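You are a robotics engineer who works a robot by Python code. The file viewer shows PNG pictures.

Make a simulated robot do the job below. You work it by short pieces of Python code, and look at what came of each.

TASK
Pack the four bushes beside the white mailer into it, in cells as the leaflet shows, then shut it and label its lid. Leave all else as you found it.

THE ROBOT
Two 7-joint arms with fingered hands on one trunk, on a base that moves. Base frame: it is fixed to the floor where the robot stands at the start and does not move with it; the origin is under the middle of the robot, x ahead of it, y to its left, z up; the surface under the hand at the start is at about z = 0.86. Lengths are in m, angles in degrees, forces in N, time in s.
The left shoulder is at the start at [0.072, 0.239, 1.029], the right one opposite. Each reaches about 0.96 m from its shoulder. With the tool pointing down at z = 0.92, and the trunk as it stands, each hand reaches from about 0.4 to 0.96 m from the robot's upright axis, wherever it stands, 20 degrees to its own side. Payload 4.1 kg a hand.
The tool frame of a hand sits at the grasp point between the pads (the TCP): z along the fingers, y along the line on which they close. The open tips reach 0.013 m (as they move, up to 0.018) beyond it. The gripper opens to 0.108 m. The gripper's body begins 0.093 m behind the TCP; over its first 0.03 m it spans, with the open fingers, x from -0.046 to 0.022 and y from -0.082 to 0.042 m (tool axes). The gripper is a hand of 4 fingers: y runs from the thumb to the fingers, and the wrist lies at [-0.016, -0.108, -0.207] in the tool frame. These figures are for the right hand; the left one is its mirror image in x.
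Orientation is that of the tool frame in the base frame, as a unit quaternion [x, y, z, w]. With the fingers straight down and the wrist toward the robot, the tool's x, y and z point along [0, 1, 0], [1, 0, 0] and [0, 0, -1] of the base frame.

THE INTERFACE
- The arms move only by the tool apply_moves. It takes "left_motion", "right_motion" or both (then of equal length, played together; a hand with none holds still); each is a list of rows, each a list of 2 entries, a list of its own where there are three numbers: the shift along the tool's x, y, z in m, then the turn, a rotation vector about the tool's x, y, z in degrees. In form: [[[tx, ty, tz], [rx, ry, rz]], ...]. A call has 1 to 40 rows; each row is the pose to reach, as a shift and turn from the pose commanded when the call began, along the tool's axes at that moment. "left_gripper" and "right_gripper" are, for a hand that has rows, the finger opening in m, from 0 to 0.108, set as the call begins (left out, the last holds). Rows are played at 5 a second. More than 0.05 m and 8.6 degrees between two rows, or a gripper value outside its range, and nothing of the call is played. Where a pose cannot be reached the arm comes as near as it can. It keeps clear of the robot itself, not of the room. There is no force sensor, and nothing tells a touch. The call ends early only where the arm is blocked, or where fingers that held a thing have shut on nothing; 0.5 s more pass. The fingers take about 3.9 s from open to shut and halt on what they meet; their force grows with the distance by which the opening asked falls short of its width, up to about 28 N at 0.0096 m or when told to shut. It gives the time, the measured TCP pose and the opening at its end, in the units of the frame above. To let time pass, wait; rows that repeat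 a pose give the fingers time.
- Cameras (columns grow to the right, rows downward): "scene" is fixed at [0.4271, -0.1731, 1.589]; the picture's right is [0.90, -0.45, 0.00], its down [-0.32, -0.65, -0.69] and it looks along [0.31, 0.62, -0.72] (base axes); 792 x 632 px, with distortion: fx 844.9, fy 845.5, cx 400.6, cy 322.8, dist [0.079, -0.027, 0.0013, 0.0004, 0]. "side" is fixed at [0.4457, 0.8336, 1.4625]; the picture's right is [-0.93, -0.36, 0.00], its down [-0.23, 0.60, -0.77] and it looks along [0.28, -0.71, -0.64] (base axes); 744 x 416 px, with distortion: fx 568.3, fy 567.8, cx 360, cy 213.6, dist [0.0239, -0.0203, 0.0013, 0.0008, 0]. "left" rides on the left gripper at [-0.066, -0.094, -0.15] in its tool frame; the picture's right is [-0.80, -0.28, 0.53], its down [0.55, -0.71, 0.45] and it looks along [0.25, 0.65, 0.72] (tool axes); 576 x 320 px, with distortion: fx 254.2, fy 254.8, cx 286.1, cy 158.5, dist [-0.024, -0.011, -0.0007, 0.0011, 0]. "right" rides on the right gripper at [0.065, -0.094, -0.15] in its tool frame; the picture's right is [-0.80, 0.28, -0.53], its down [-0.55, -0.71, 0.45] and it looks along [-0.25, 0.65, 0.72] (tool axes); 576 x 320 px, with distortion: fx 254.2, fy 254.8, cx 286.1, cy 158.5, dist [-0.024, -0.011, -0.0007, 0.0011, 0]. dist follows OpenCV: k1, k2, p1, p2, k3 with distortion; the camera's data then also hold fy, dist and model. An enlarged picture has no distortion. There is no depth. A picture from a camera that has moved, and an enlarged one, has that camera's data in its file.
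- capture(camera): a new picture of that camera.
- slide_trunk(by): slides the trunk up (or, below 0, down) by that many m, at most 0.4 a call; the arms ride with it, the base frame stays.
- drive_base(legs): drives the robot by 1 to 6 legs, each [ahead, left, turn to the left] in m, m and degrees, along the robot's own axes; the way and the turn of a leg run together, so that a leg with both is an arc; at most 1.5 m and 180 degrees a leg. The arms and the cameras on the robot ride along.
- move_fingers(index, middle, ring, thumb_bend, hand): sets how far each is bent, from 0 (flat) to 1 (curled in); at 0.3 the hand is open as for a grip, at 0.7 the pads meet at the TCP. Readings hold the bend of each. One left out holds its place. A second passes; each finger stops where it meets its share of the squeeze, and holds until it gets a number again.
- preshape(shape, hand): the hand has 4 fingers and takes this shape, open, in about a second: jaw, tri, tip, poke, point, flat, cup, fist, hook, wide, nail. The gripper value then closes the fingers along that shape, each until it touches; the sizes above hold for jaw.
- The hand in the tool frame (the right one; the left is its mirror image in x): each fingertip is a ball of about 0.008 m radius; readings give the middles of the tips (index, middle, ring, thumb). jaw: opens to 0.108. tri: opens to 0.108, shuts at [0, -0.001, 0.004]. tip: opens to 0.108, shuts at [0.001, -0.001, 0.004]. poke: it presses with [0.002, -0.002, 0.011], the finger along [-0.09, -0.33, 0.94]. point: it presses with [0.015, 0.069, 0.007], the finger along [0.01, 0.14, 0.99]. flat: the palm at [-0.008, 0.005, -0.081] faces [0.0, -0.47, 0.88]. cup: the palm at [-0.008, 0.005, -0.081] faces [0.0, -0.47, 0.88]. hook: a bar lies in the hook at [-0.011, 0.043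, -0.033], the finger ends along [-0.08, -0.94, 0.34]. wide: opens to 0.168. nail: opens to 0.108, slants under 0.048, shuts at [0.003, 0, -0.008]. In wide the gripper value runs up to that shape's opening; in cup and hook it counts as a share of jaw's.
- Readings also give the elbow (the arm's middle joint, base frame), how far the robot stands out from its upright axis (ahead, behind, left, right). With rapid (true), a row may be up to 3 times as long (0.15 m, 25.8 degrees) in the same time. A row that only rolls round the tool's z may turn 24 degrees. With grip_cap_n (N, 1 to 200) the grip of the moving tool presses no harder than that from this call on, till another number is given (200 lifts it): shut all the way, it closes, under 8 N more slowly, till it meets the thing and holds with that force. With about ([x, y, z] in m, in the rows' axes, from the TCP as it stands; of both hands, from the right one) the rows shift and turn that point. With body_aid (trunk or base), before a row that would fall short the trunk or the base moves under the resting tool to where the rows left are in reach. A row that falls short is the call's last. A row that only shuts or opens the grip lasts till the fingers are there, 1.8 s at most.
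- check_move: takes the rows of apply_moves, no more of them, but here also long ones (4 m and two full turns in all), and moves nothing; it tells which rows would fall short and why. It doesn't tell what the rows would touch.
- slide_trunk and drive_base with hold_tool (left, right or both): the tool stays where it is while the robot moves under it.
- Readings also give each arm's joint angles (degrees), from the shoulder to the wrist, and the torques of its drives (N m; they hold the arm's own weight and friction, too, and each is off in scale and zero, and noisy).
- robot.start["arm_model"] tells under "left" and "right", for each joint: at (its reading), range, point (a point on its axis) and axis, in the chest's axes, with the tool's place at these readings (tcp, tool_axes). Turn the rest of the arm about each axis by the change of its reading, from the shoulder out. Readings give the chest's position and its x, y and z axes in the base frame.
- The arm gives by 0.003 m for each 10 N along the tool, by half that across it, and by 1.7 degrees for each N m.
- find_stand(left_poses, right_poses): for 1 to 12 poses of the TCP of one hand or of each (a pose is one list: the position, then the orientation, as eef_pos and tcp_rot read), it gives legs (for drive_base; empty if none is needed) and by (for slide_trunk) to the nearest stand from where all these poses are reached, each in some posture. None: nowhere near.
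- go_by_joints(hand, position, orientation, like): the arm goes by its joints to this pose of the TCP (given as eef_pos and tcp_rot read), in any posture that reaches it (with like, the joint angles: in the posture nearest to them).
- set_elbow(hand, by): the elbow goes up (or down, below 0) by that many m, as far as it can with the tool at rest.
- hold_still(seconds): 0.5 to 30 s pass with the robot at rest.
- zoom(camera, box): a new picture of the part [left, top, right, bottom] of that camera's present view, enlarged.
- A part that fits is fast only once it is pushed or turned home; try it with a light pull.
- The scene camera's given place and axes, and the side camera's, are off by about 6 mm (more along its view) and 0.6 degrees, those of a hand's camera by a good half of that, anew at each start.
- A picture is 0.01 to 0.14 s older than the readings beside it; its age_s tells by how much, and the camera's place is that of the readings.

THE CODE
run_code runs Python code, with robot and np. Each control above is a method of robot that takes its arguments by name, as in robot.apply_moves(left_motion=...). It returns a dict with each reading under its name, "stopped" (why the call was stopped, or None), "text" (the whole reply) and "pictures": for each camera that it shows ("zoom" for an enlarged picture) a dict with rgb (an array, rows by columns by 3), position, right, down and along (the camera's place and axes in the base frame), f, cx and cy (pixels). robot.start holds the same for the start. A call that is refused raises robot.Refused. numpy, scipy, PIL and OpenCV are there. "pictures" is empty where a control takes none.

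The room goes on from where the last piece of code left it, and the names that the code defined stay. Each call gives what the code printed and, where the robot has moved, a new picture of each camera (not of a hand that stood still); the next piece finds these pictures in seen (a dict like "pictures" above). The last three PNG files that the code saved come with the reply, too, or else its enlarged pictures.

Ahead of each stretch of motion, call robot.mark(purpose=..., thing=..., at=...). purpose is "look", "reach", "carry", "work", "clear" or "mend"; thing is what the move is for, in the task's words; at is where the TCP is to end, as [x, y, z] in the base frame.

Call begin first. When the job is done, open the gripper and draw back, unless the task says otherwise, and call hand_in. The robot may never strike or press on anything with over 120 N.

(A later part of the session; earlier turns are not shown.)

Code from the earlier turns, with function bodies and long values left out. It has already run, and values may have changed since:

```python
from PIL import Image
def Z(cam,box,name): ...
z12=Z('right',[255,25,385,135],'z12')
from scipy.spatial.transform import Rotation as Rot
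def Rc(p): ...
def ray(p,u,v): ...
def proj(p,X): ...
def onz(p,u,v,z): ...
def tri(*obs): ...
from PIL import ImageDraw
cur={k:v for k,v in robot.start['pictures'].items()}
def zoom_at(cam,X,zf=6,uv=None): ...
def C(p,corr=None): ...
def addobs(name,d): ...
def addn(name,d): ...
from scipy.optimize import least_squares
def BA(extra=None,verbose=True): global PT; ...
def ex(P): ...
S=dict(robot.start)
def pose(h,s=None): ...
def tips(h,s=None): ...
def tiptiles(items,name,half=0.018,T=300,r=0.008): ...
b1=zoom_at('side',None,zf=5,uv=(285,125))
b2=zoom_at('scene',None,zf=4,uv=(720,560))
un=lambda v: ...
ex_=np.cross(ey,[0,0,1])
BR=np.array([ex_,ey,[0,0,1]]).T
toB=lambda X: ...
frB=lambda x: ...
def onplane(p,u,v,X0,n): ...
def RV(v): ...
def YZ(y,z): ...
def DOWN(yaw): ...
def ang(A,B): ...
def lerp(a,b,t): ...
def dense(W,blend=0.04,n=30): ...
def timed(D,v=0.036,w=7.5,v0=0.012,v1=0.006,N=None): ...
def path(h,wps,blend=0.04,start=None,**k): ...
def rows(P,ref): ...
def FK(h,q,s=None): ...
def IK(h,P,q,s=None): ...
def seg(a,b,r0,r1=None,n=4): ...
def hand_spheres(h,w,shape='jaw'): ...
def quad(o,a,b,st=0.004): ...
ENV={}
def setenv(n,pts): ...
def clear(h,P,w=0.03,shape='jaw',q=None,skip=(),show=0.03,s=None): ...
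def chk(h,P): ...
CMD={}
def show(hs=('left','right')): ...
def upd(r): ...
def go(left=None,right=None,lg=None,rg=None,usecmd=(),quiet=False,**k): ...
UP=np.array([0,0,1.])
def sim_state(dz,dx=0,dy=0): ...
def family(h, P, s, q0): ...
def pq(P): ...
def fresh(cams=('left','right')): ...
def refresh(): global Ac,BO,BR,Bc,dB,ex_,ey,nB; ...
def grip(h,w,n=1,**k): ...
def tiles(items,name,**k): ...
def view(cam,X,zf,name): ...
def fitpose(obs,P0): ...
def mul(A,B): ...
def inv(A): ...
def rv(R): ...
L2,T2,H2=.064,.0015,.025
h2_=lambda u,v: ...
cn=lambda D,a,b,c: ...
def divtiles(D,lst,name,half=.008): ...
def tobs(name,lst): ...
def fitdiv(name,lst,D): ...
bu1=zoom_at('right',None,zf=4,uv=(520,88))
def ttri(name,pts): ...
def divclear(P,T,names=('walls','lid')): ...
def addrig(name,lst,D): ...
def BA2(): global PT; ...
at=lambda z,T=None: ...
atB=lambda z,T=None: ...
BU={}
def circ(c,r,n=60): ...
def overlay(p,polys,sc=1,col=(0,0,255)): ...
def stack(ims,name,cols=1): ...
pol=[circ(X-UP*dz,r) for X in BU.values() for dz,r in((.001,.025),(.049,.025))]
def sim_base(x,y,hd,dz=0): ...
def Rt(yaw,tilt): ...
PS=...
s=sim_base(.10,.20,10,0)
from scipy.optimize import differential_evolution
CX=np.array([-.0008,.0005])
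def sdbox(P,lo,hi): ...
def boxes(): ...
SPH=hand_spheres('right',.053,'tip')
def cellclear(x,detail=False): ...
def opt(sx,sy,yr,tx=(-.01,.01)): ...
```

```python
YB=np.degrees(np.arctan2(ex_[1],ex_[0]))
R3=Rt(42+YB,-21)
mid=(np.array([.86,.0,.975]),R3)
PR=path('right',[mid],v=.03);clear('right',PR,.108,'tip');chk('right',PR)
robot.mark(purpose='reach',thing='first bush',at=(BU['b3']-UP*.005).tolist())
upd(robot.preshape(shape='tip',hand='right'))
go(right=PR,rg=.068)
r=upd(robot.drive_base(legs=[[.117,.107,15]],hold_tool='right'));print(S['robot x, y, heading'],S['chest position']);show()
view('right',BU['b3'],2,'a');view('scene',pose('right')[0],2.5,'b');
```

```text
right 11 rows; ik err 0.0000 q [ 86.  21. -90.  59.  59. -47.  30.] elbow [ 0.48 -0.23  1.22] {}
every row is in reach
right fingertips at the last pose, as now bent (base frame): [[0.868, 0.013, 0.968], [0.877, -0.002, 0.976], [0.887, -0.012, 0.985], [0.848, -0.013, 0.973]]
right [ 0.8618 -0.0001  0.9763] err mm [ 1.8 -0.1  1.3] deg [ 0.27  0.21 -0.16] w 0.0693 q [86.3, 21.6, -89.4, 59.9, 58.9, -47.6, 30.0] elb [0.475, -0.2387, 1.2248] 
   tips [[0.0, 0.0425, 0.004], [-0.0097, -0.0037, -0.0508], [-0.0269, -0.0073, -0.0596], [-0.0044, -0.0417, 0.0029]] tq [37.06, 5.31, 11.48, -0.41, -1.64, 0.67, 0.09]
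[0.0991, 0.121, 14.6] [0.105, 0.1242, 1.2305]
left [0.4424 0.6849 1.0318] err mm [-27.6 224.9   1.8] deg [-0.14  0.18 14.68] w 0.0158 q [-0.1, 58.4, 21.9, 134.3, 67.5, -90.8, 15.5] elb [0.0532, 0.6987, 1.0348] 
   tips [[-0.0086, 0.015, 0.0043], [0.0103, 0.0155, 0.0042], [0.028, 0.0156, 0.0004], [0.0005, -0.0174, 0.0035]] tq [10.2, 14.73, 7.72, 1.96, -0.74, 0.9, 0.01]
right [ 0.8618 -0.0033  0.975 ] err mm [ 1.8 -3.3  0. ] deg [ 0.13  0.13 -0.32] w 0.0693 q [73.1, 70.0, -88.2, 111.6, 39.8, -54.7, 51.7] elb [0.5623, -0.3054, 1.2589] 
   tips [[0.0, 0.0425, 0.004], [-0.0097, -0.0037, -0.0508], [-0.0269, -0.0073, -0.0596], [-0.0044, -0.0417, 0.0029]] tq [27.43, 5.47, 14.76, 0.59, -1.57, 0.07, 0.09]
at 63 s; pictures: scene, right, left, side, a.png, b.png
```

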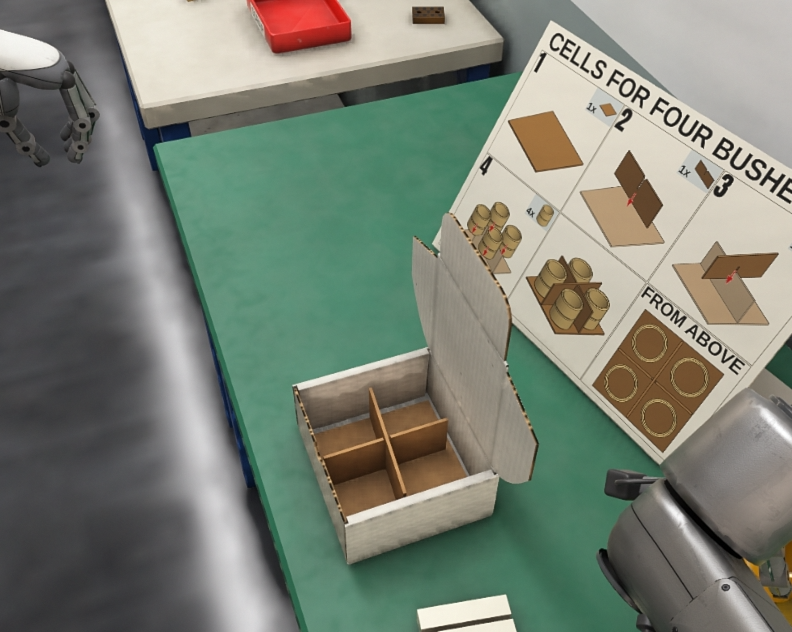

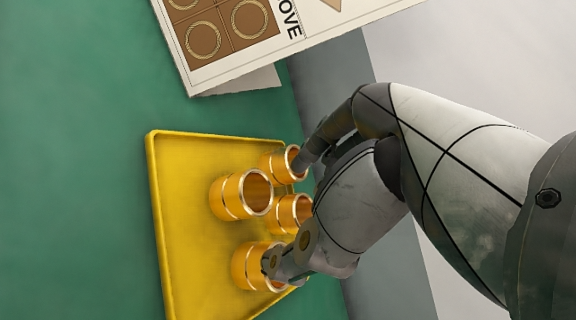

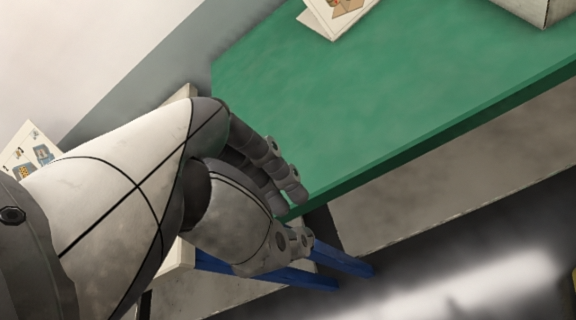

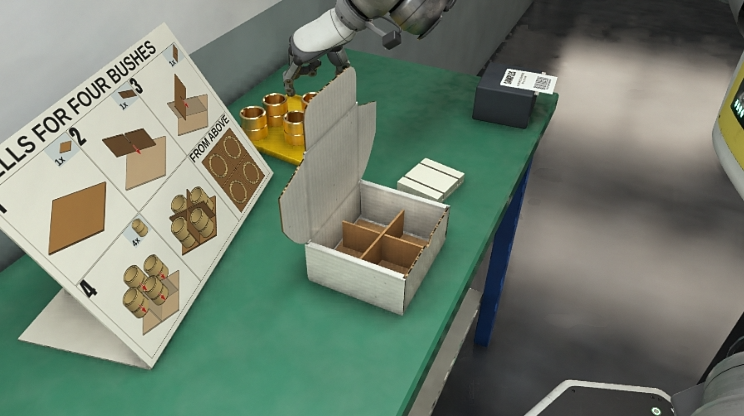

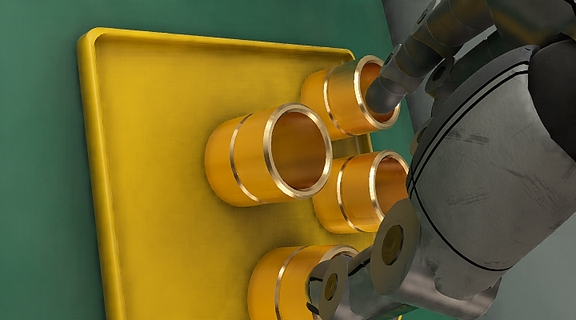

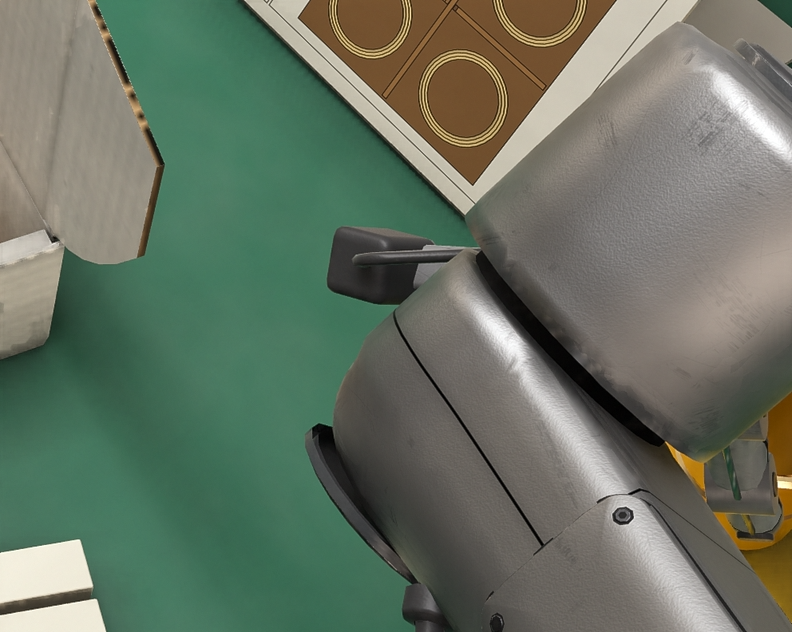

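```python
tiles([('right','LfRi',PT['LfRi']),('left','LfLi',PT['LfLi']),('left','FLb',PT['FLb']),('side','Ri',tips('right')[0])],'t19',half=.012)
vb=zoom_at('right',None,zf=2,uv=(265,220))
pol=[circ(X-UP*dz,r) for X in BU.values() for dz,r in((.001,.025),(.049,.025))]
overlay(vb,pol,2.2).save('a.png')
```

```text
at 63 s; pictures: t19.png, a.png
```

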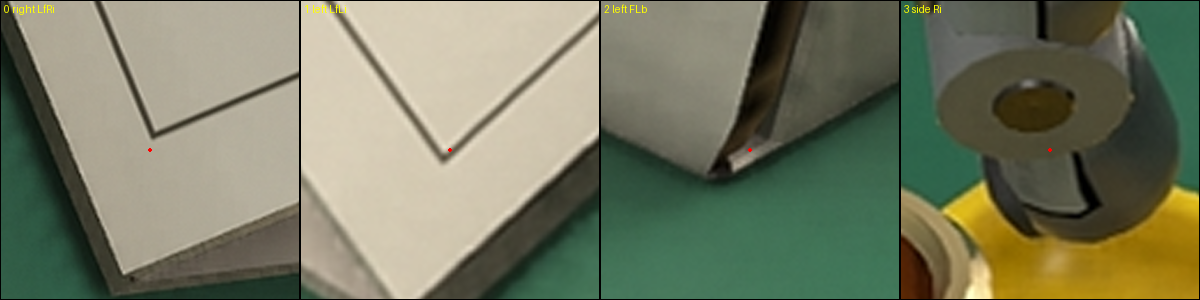

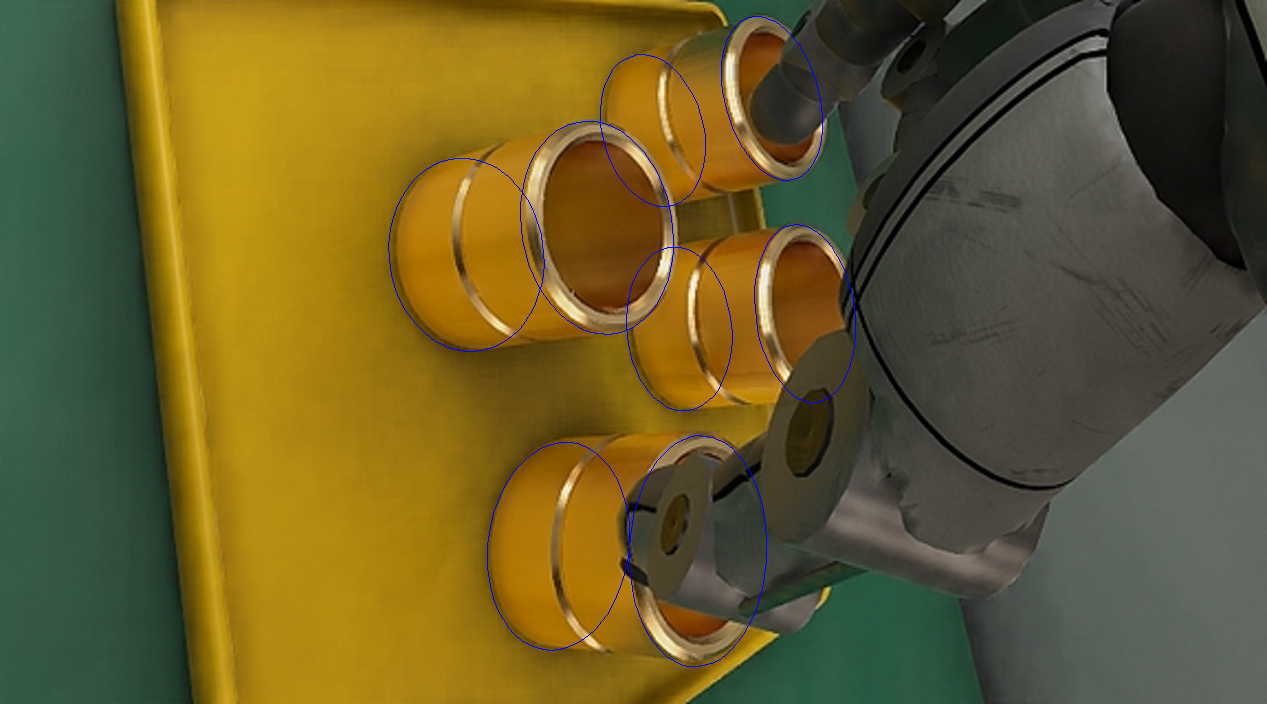

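```python
for n in BU: BU[n]=BU[n]+[.0006,0,0]
PIN=(np.array([-.0016,0,.0035]),YZ([.045,1,.015],un(np.cross([1,-.045,0],[.045,1,.015]))))
def pinch(c,yaw,tilt,tx=0): return mul((np.array(c),Rt(yaw,tilt)@RV([tx,0,0])),inv(PIN))
g=pinch(BU['b3']-UP*.008,44+YB,-20,-1)
PR=path('right',[(g[0]+UP*.035,g[1]),g],v=.016,v0=.008,v1=.004,blend=.02);clear('right',PR,.068,'tip')
go(right=PR,rg=.06)
print((tips('right')[[0,3]]-BU['b3'])*1000)
vb=view('right',BU['b3'],2,'a');overlay(vb,pol,1.5).save('a.png')
```

```text
right 8 rows; ik err 0.0000 q [ 66.  63. -88.  99.  32. -46.  54.] elbow [ 0.58 -0.28  1.21] {}
right [0.8941 0.0063 0.9074] err mm [-2.1  0.1  0.7] deg [ 0.09 -0.24 -0.23] w 0.0611 q [65.5, 63.2, -87.0, 100.4, 31.2, -47.4, 53.7] elb [0.5709, -0.2872, 1.2031] 
   tips [[-0.0005, 0.0372, 0.0041], [-0.0097, -0.0037, -0.0508], [-0.0269, -0.0073, -0.0596], [-0.0037, -0.0383, 0.0028]] tq [28.6, 6.56, 14.04, 0.17, -1.38, 0.24, 0.06]
[[ 27.3198  22.9112  -6.4102]
 [-31.8705 -24.0624  -7.8877]]
at 65 s; pictures: scene, right, side, a.png
```

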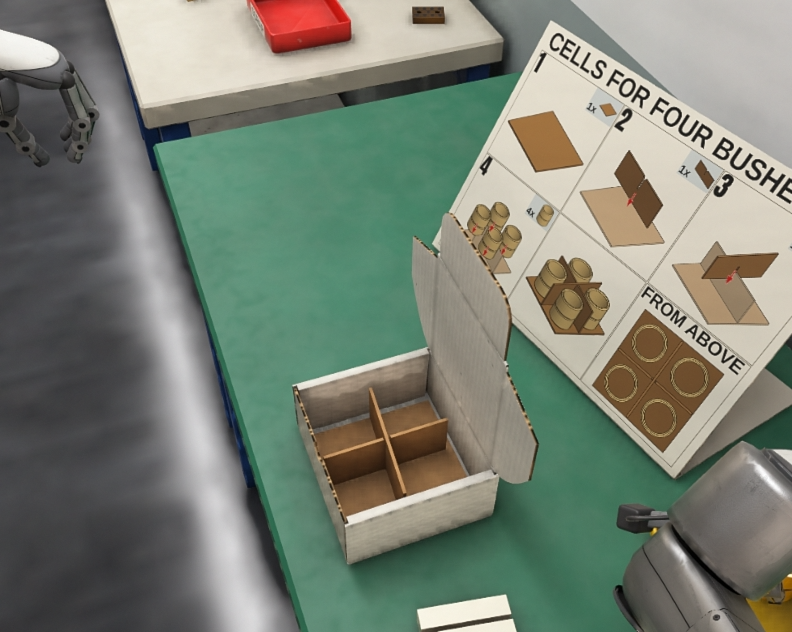

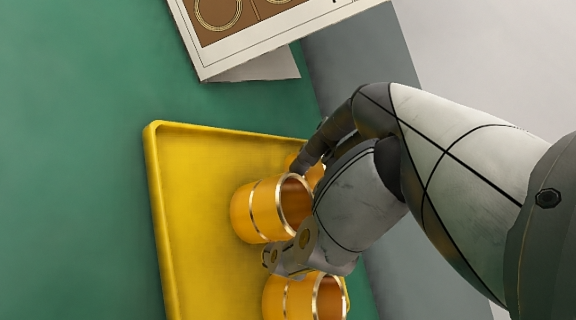

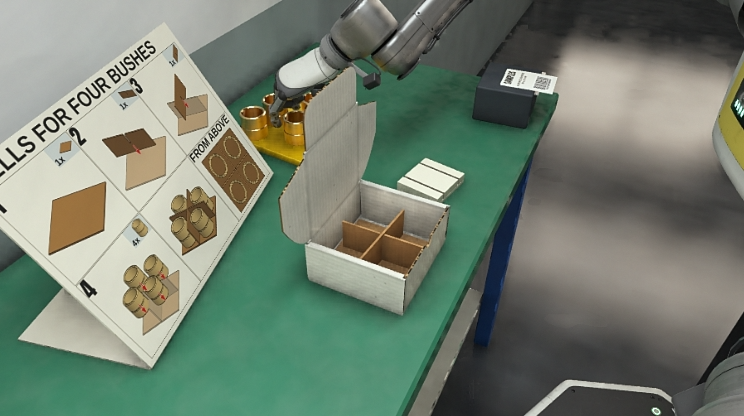

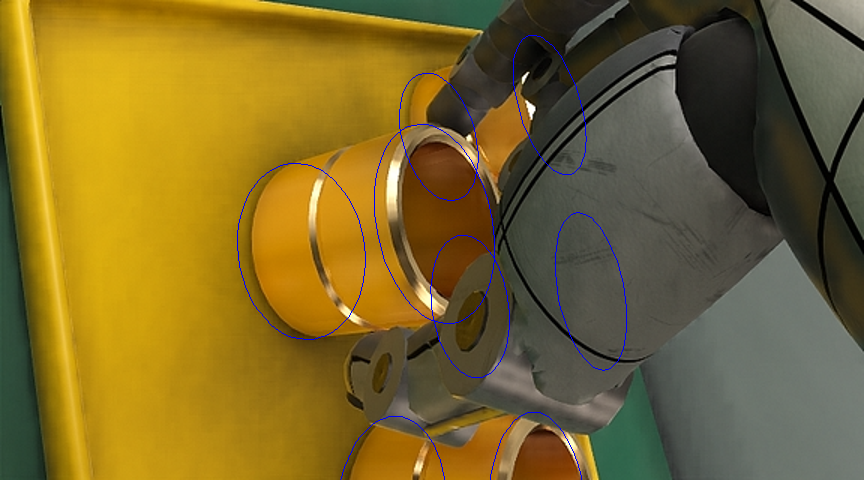

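```python
def fitbush(sets,X0):
    # sets: (picture, scale, depth below top, radius, points)
    def f(X):
        r=[]
        for p,sc,dz,rad,pts in sets:
            c=proj(C(p),circ(X-UP*dz,rad,1440))
            for u,v in pts:
                q=np.array([(u+.5)/sc-.5,(v+.5)/sc-.5]);j=np.linalg.norm(c-q,axis=1).argmin();t=un(c[(j+2)%1440]-c[j-2]);d=q-c[j]
                r.append((t[0]*d[1]-t[1]*d[0])*np.linalg.norm(X-p['position'])/p['f']*1000)
        return np.array(r)
    s=least_squares(f,X0,x_scale=.001,diff_step=1e-4);print('rms',np.sqrt(np.mean(s.fun**2)).round(2));return s.x
X=fitbush([(vb,1.5,.001,.025,[(386,190),(392,155),(410,132),(430,124),(460,133),(391,235),(410,280),(435,312),(490,172)]),(vb,1.5,.049,.025,[(252,235),(258,200),(280,171),(260,280),(285,320),(315,334)])],BU['b3'])
print(X,(X-BU['b3'])*1000);p,R=pose('right');print((tips('right')[[0,3]]-X)@DOWN(44+YB)*1000)
vs=zoom_at('side',BU['b3'],zf=6);overlay(vs,pol+[circ(t,.0005) for t in tips('right')[[0,3]]],1.5).save('a.png')
```

```text
rms 0.32
[0.9017 0.0035 0.9124] [ 3.8385 -0.6172  0.3653]
[[  3.7929  33.0238   6.7755]
 [  3.8851 -42.5407   8.2529]]
at 65 s; pictures: a.png
```

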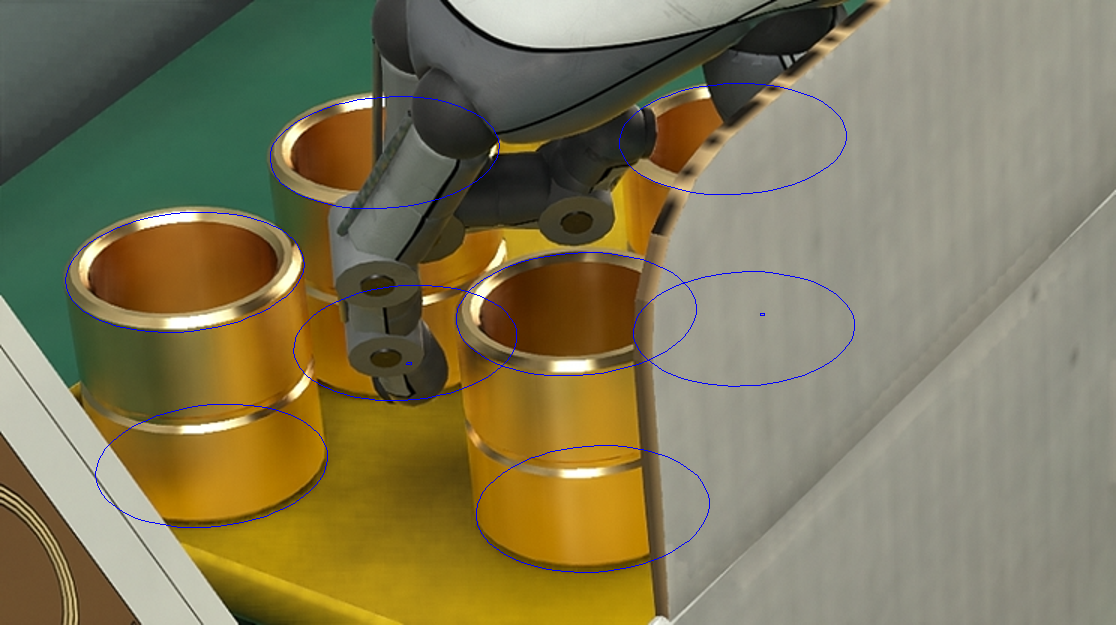

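```python
p,R=pose('right');print((vb['position']-p)@R*1000,(cur['right']['position']-p)@R*1000,(robot.start['pictures']['right']['position']-pose('right',robot.start)[0])@pose('right',robot.start)[1]*1000)
t=tips('right')
tiptiles([('right','Ri',t[0]),('right','Rt',t[3]),('side','Ri',t[0]),('right','LfRi',PT['LfRi'])],'t20')
```

```text
[  64.3613  -93.3035 -150.9213] [  64.3613  -93.3035 -150.9213] [  64.5874  -95.0126 -150.2573]
at 65 s; pictures: t20.png
```

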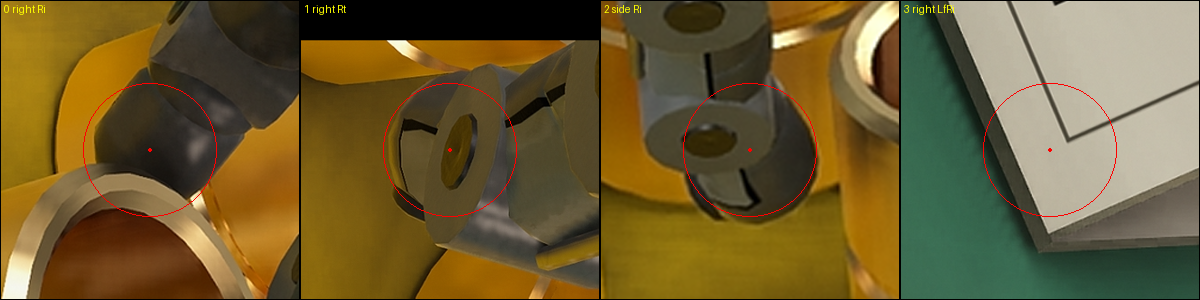

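```python
meas=lambda h,s=None:(np.array((s or S)[h+'_eef_pos'],float),Rot.from_quat((s or S)[h+'_tcp_rot']).as_matrix())
EST={'right':lerp(CMD['right'],meas('right'),.5),'left':meas('left')};CMD['left']=EST['left']
def pose(h,s=None): return meas(h,s) if s is not None and s is not S else EST[h]
_go=go
def go(left=None,right=None,K=.3,usecmd=(),quiet=False,**k):
    r=_go(left,right,quiet=True,**k)
    for h,P in(('left',left),('right',right)):
        if P is None:continue
        m=meas(h);e=(m[0]-CMD[h][0])*1000
        EST[h]=lerp(CMD[h],m,1 if r['stopped'] else K)
        if not quiet:print(h,m[0],'err',np.round(e,1),rv(m[1]@CMD[h][1].T),'w',S[h+'_gripper_width'],'q',S[h+'_joint angles'],'\n   tips',S[h+'_fingertips'],'tq',S[h+'_joint torques'])
    return r
def grip(h,w,n=1,**k):return go(**{h:[EST[h]]*n,('lg' if h=='left' else 'rg'):w},K=0,**k)
p,R=pose('right');Dn=DOWN(44+YB)
go(right=[(p+Dn@[-.0017,.0015,.0005],R)],rg=0.0,grip_cap_n=15,K=0)
p,R=pose('right')
robot.mark(purpose='carry',thing='first bush',at=frB([.036,.036,.052]).tolist())
go(right=path('right',[(p+UP*.015,R)],v=.008,v0=.003,v1=.005))
vb=view('right',BU['b3'],2,'a');pb=lambda X:[circ(X-UP*dz,.025) for dz in(.001,.049)]
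vs=zoom_at('side',BU['b3'],zf=6);stack([overlay(vb,pb(BU['b3']+UP*.015),1.3),overlay(vs,pb(BU['b3']+UP*.015))],'a',2)
```

```text
right [0.8989 0.0058 0.907 ] err [ 1.5 -0.   0.4] [ 0.05 -0.12 -0.11] w 0.051 q [65.6, 63.0, -87.0, 99.7, 31.5, -47.0, 53.4] 
   tips [[-0.0002, 0.031, 0.0044], [-0.0097, -0.0037, -0.0508], [-0.0269, -0.0073, -0.0596], [-0.0026, -0.0347, 0.0033]] tq [28.26, 6.37, 13.97, 1.25, -1.42, 0.06, 0.08]
right [0.8987 0.006  0.923 ] err [1.3 0.2 1.4] [ 0.05 -0.12 -0.11] w 0.0422 q [67.7, 64.1, -87.8, 101.1, 33.4, -47.5, 53.0] 
   tips [[0.0, 0.0284, 0.003], [-0.0097, -0.0033, -0.0632], [-0.0271, -0.005, -0.0715], [-0.003, -0.0309, 0.0029]] tq [31.55, 6.37, 16.46, 0.63, -1.99, 0.23, 0.06]
at 67 s; pictures: scene, right, side, a.png
```

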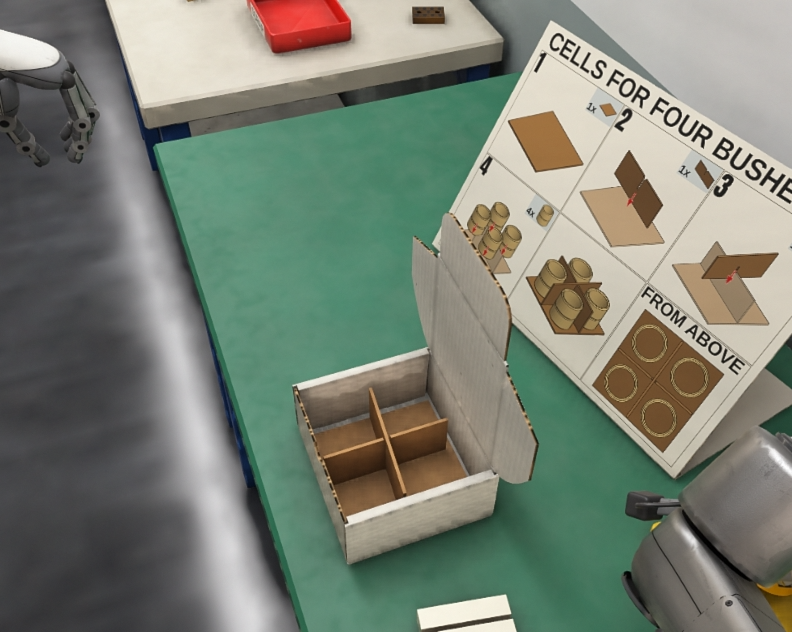

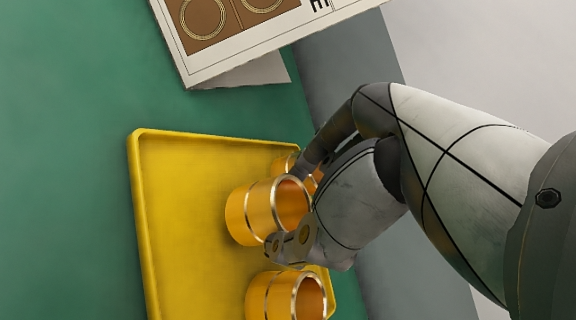

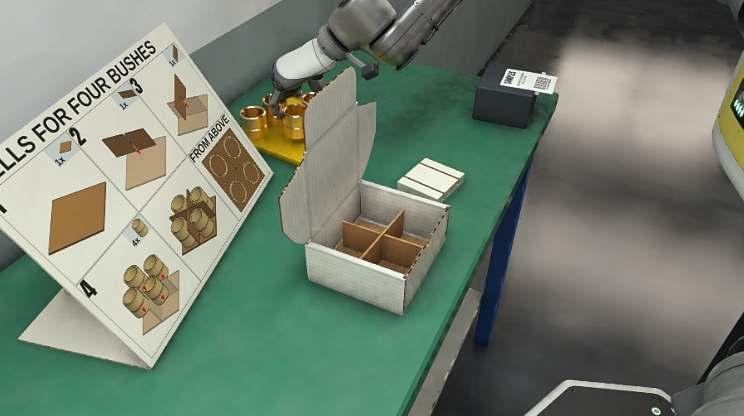

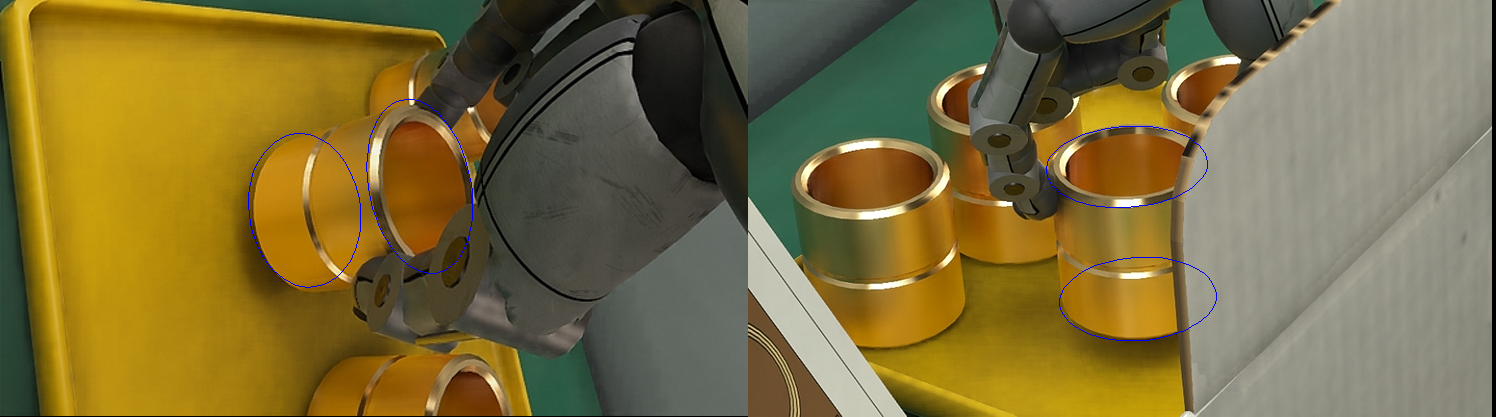

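```python
def bushclear(P,Tb):
    o={}
    for p,R in P:
        c=p+R@Tb;g=np.vstack([circ(c-UP*z,.025,24) for z in(0,.025,.05)])
        for n in('walls','lid','leaflet'):o[n]=min(o.get(n,1e3),round(float(ENV[n].query(g)[0].min()*1000),1))
    return o
Tb=pose('right')[1].T@(BU['b3']+UP*.015+[-.001,-.0005,0]-pose('right')[0]);print(Tb)
def carry(cell,Rf,ztop=.118):
    p,R=pose('right');e=frB([cell[0],cell[1],ztop])-Rf@Tb
    z=.99
    W=[(np.r_[p[:2]+[-.01,0],z-.015],R,.03),(np.array([.655,.055,z]),Rf,.05),(np.array([.628,.16,z]),Rf,.04),(np.r_[e[:2]-ex_[:2]*(.015 if cell[0]>0 else 0),z],Rf,.02),(e,Rf)]
    return path('right',W,v=.026,v0=.008,v1=.004)
PR=carry((.036,.036),g[1]);clear('right',PR,.045,'tip');print(bushclear(PR,Tb));chk('right',PR)
```

```text
[-0.003  -0.0018 -0.0043]
right 25 rows; ik err 0.0086 q [ 77.  31. -85. 117.  34. -92.  76.] elbow [ 0.63 -0.07  1.18] {'lid': (2, 24, 'palm')}
{'walls': 8.9, 'lid': 9.8, 'leaflet': 94.9}
every row is in reach
right fingertips at the last pose, as now bent (base frame): [[0.702, 0.306, 0.972], [0.667, 0.296, 1.037], [0.673, 0.284, 1.05], [0.656, 0.268, 0.971]]
at 67 s; pictures: scene, side
```

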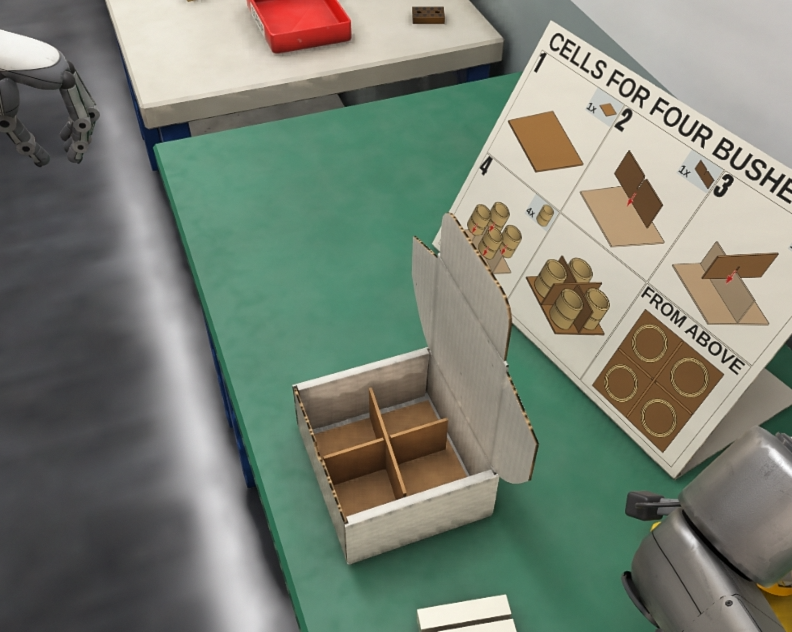

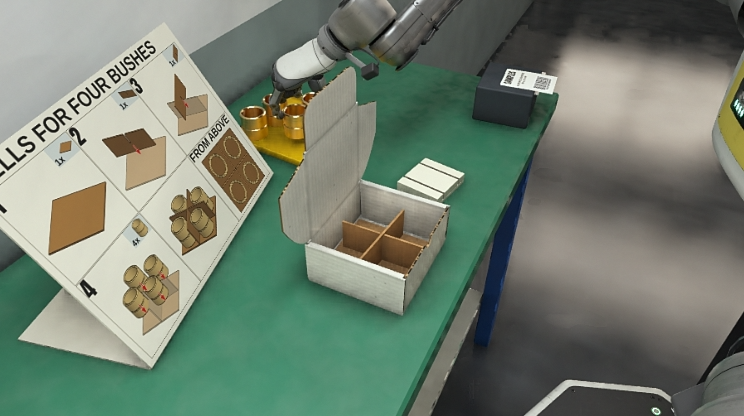

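```python
PR=carry((.034,.036),g[1]);go(right=PR)
def boxpolys():
    return [frB([[-.070,-.0753,.071],[.070,-.0753,.071],[.070,.0753,.071],[-.070,.0753,.071],[-.070,-.0753,.071]]),frB([[CX[0]-L2,CX[1],.0562],[CX[0]+L2,CX[1],.0562]]),frB([[CX[0],CX[1]-L2,.0562],[CX[0],CX[1]+L2,.0562]])]
def lookbush(X=None):
    p,R=pose('right');X=p+R@Tb if X is None else X;print('bush',toB(X)*1000,'tips',toB(tips('right')[[0,3]])*1000)
    global vb,vs,vc
    fresh(['right']);vb=zoom_at('right',X-UP*.03,zf=1.8);vs=zoom_at('side',X-UP*.01,zf=3.5);vc=zoom_at('scene',X,zf=3)
    pl=pb(X)+boxpolys()
    stack([overlay(vb,pl,1.3),overlay(vs,pl)],'a',2)
lookbush()
```

```text
right [0.6755 0.29   0.9757] err [-1.8 -0.4  2.7] [0.14 0.04 0.31] w 0.0417 q [59.1, 22.7, -65.4, 115.5, 20.4, -104.2, 56.6] 
   tips [[0.0, 0.0284, 0.003], [-0.0097, -0.0033, -0.0632], [-0.0271, -0.005, -0.0715], [-0.003, -0.0309, 0.0029]] tq [29.16, 1.2, 14.17, 3.61, -2.47, 0.18, 0.04]
bush [ 33.4809  35.8099 118.81  ] tips [[ 55.8626  56.6092 112.2971]
 [ 13.8902  14.6427 110.677 ]]
at 74 s; pictures: scene, right, side, a.png
```

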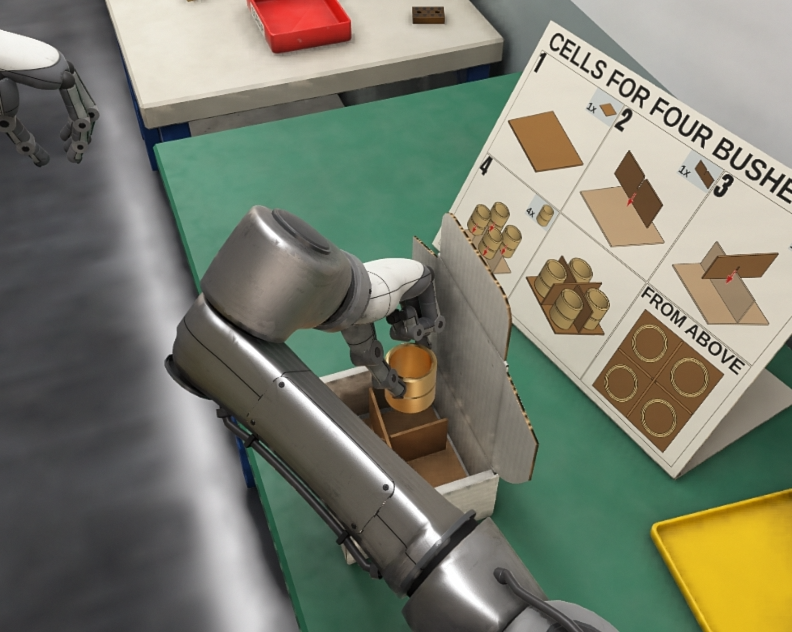

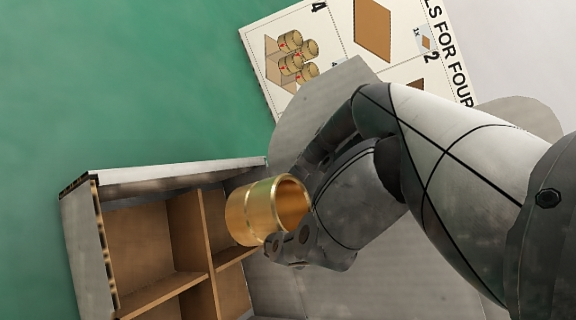

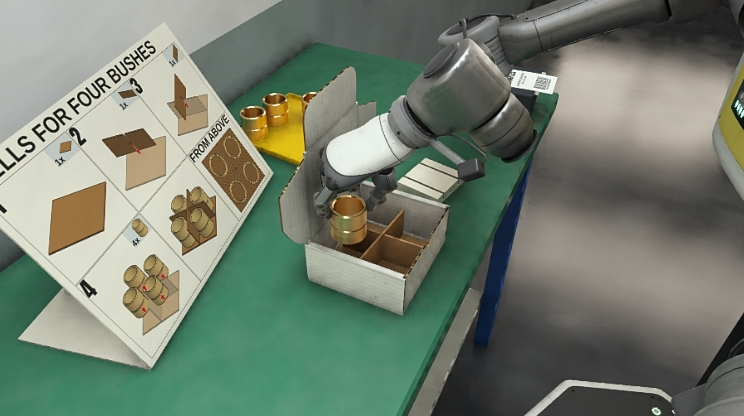

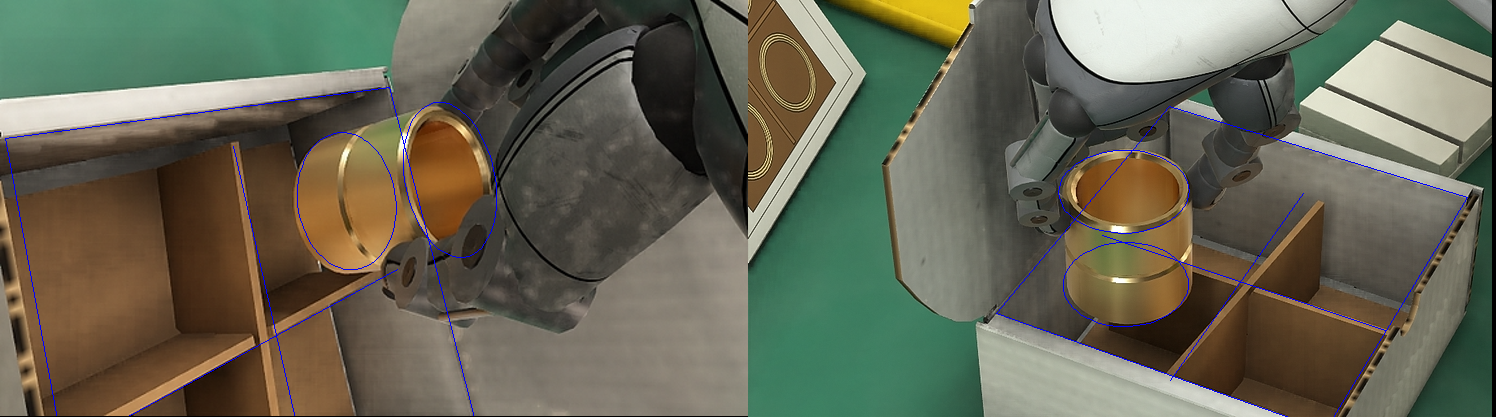

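```python
ends=dict(Af=[-.067,0,.0562],Ab=[.061,0,.0562],Bl=[.004,.064,.0562],Br=[-.01,-.064,.0562])
tiles([(c,n,frB(ends[n])) for n,cs in[('Af',['side']),('Ab',['scene']),('Bl',['scene','right']),('Br',['side'])] for c in cs]+[(c,'mid',frB([-.003,0,.0562])) for c in('side','right')],'t21',half=.012)
p,R=pose('right');overlay(vc,pb(p+R@Tb)+boxpolys()).save('a.png')
```

```text
at 74 s; pictures: t21.png, a.png
```

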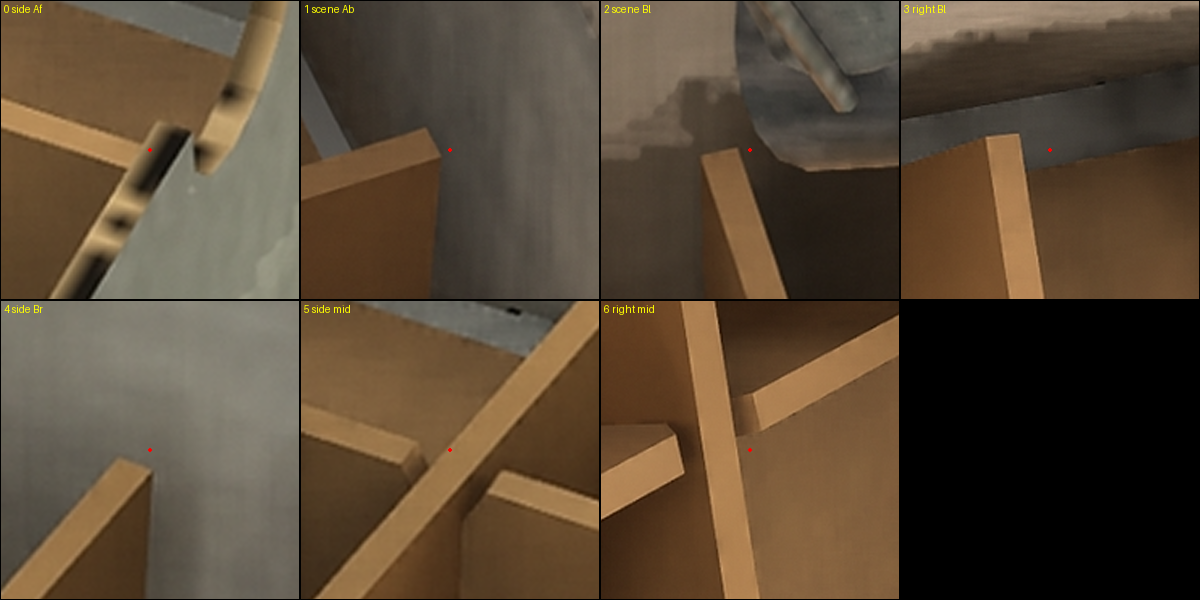

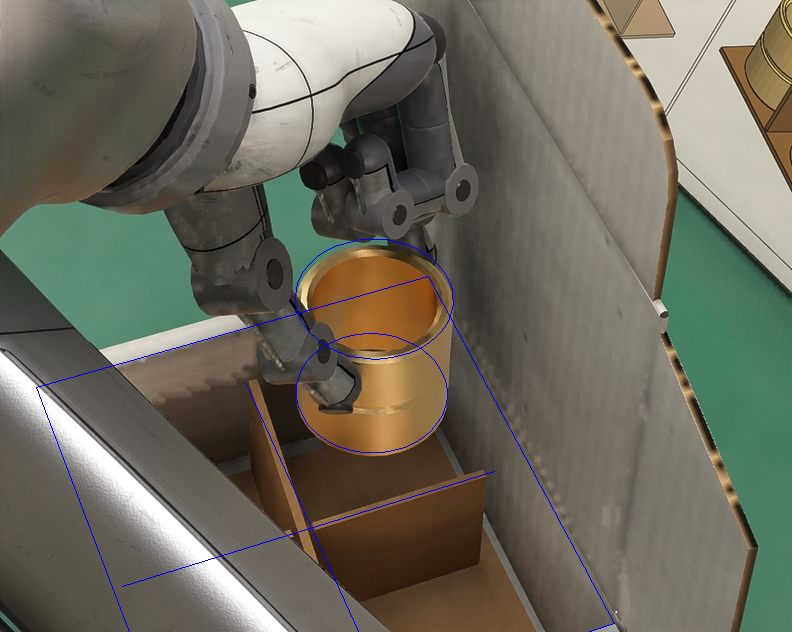

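```python
for n,q in dict(Ab=(434,142),Bl=(719,152),Bl2=(1002,135),Br=(136,464),m1=(412,451),m2=(496,482)).items():
    k,pp,u,v=tobs('t21',[(0,q)])[0];print(n,toB(onz(C(pp),u,v,.9162))*1000)
p,R=pose('right');X=onplane(vc,463,189,p-R[:,0]*.039,R[:,0]);print('ring PIP',(X-p)@R*1000,toB(X)*1000)
e=frB([.0335,.0368,.0565])-R@Tb
go(right=path('right',[(e+UP*.04,R),(e,R)],v=.012,v0=.006,v1=.003,blend=.01))
lookbush()
```

```text
Ab [60.1109  1.1777 56.2   ]
Bl [ 1.6095 64.6751 56.2   ]
Bl2 [-0.0175 65.8976 56.2   ]
Br [ -9.6989 -61.8859  56.2   ]
m1 [-0.3371  1.4776 56.2   ]
m2 [-7.8887  1.793  56.2   ]
ring PIP [-39.      15.16   -39.7437] [ 59.1639  29.6713 165.087 ]
right [0.6771 0.292  0.9123] err [0.2 0.7 0.8] [0.1  0.03 0.22] w 0.0417 q [55.2, 22.5, -70.6, 111.0, 15.1, -97.6, 58.4] 
   tips [[0.0, 0.0284, 0.003], [-0.0097, -0.0033, -0.0632], [-0.0271, -0.005, -0.0715], [-0.003, -0.0309, 0.0029]] tq [27.65, 1.22, 13.55, 4.0, -2.58, 0.27, 0.03]
bush [33.5512 37.0131 56.7399] tips [[55.9077 57.8414 50.233 ]
 [13.9832 15.8275 48.6004]]
at 76 s; pictures: scene, right, side, a.png
```

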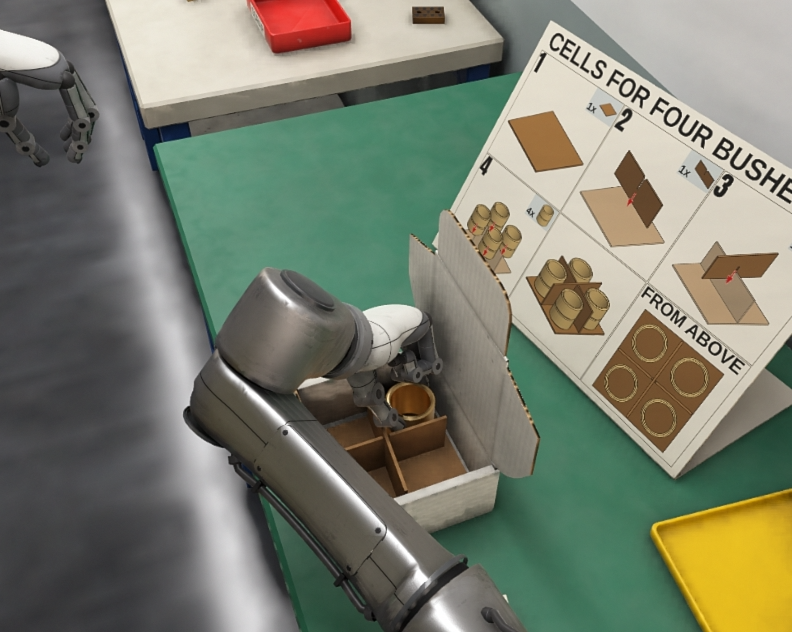

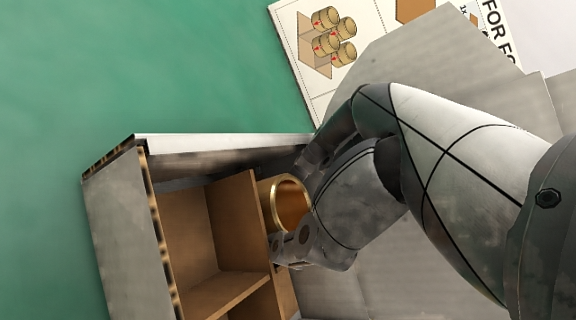

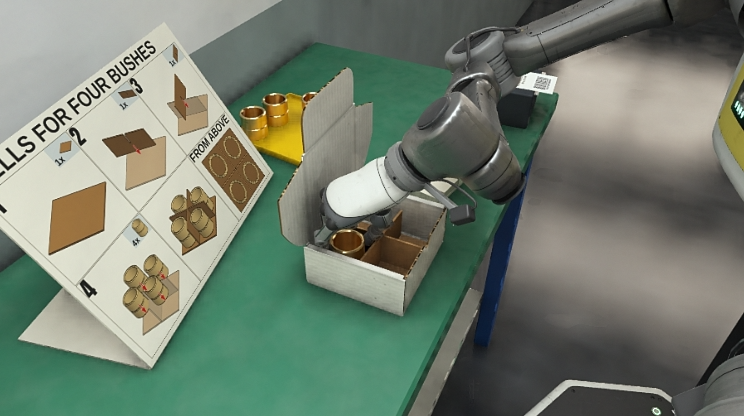

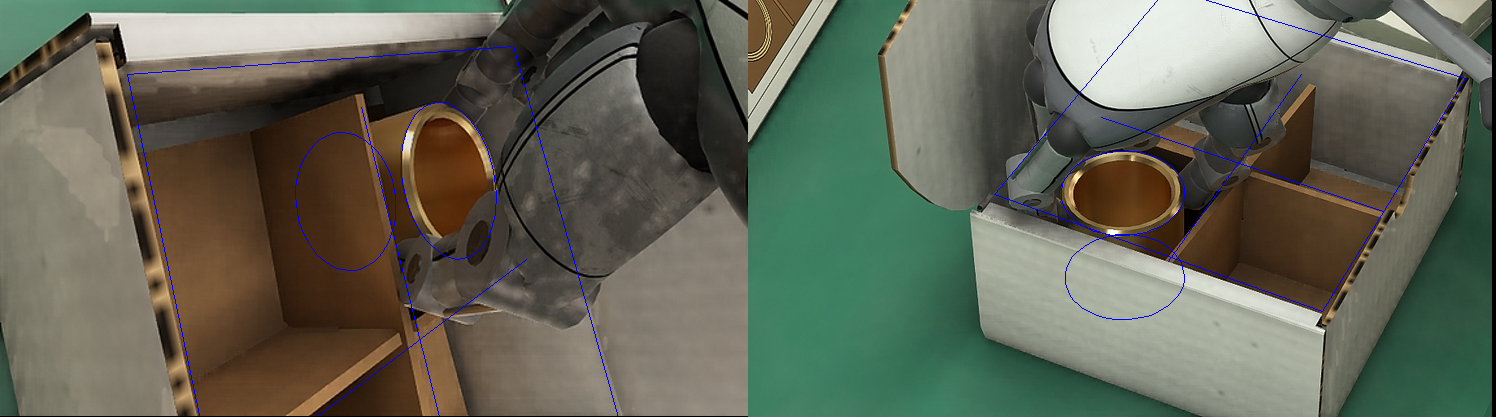

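```python
def release(lift=(0,0,.03)):
    p,R=pose('right')
    grip('right',.052)
    go(right=path('right',[(p+BR@np.array(lift),R)],v=.012,v0=.004,v1=.012),quiet=True)
def fetch(g):
    p,R=pose('right');z=.965
    W=[(np.r_[p[:2]-ex_[:2]*max(0,toB(p)[0]-.01),z],R,.02),(np.array([.628,.16,z]),R,.04),(np.array([.655,.055,z]),R,.05),(np.r_[g[0][:2],z-.005],g[1],.03),g]
    return path('right',W,v=.034,v0=.012,v1=.004)
robot.mark(purpose='clear',thing='first bush',at=(pose('right')[0]+UP*.03).tolist())
release((-.002,0,.03))
g=pinch(BU['b4']-UP*.008,45+YB,-21,-1)
PR=fetch(g);clear('right',PR,.062,'tip')
tiles([('side',n,PT[n]) for n in['FLi','BLi','FRi','wL']]+[('scene',n,PT[n]) for n in['BRi','wL','wR']]+[('side','wR',PT['wR'])],'t22',half=.012)
```

```text
right [0.6771 0.2902 0.9139] err [ 0.2 -1.3  2.2] [0.07 0.02 0.15] w 0.0519 q [55.2, 22.6, -70.6, 111.1, 15.1, -97.6, 58.4] 
   tips [[0.0003, 0.0327, 0.0056], [-0.0097, -0.0033, -0.0632], [-0.0271, -0.005, -0.0715], [-0.0031, -0.036, 0.0027]] tq [26.67, 0.89, 12.22, 3.76, -1.93, 0.57, 0.09]
right 22 rows; ik err 0.0000 q [ 43.  64. -56. 100.  35. -52.  29.] elbow [ 0.52 -0.33  1.13] {'walls': (14, 0, 'i2'), 'lid': (12, 0, 'i2')}
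at 79 s; pictures: scene, right, side, t22.png
```

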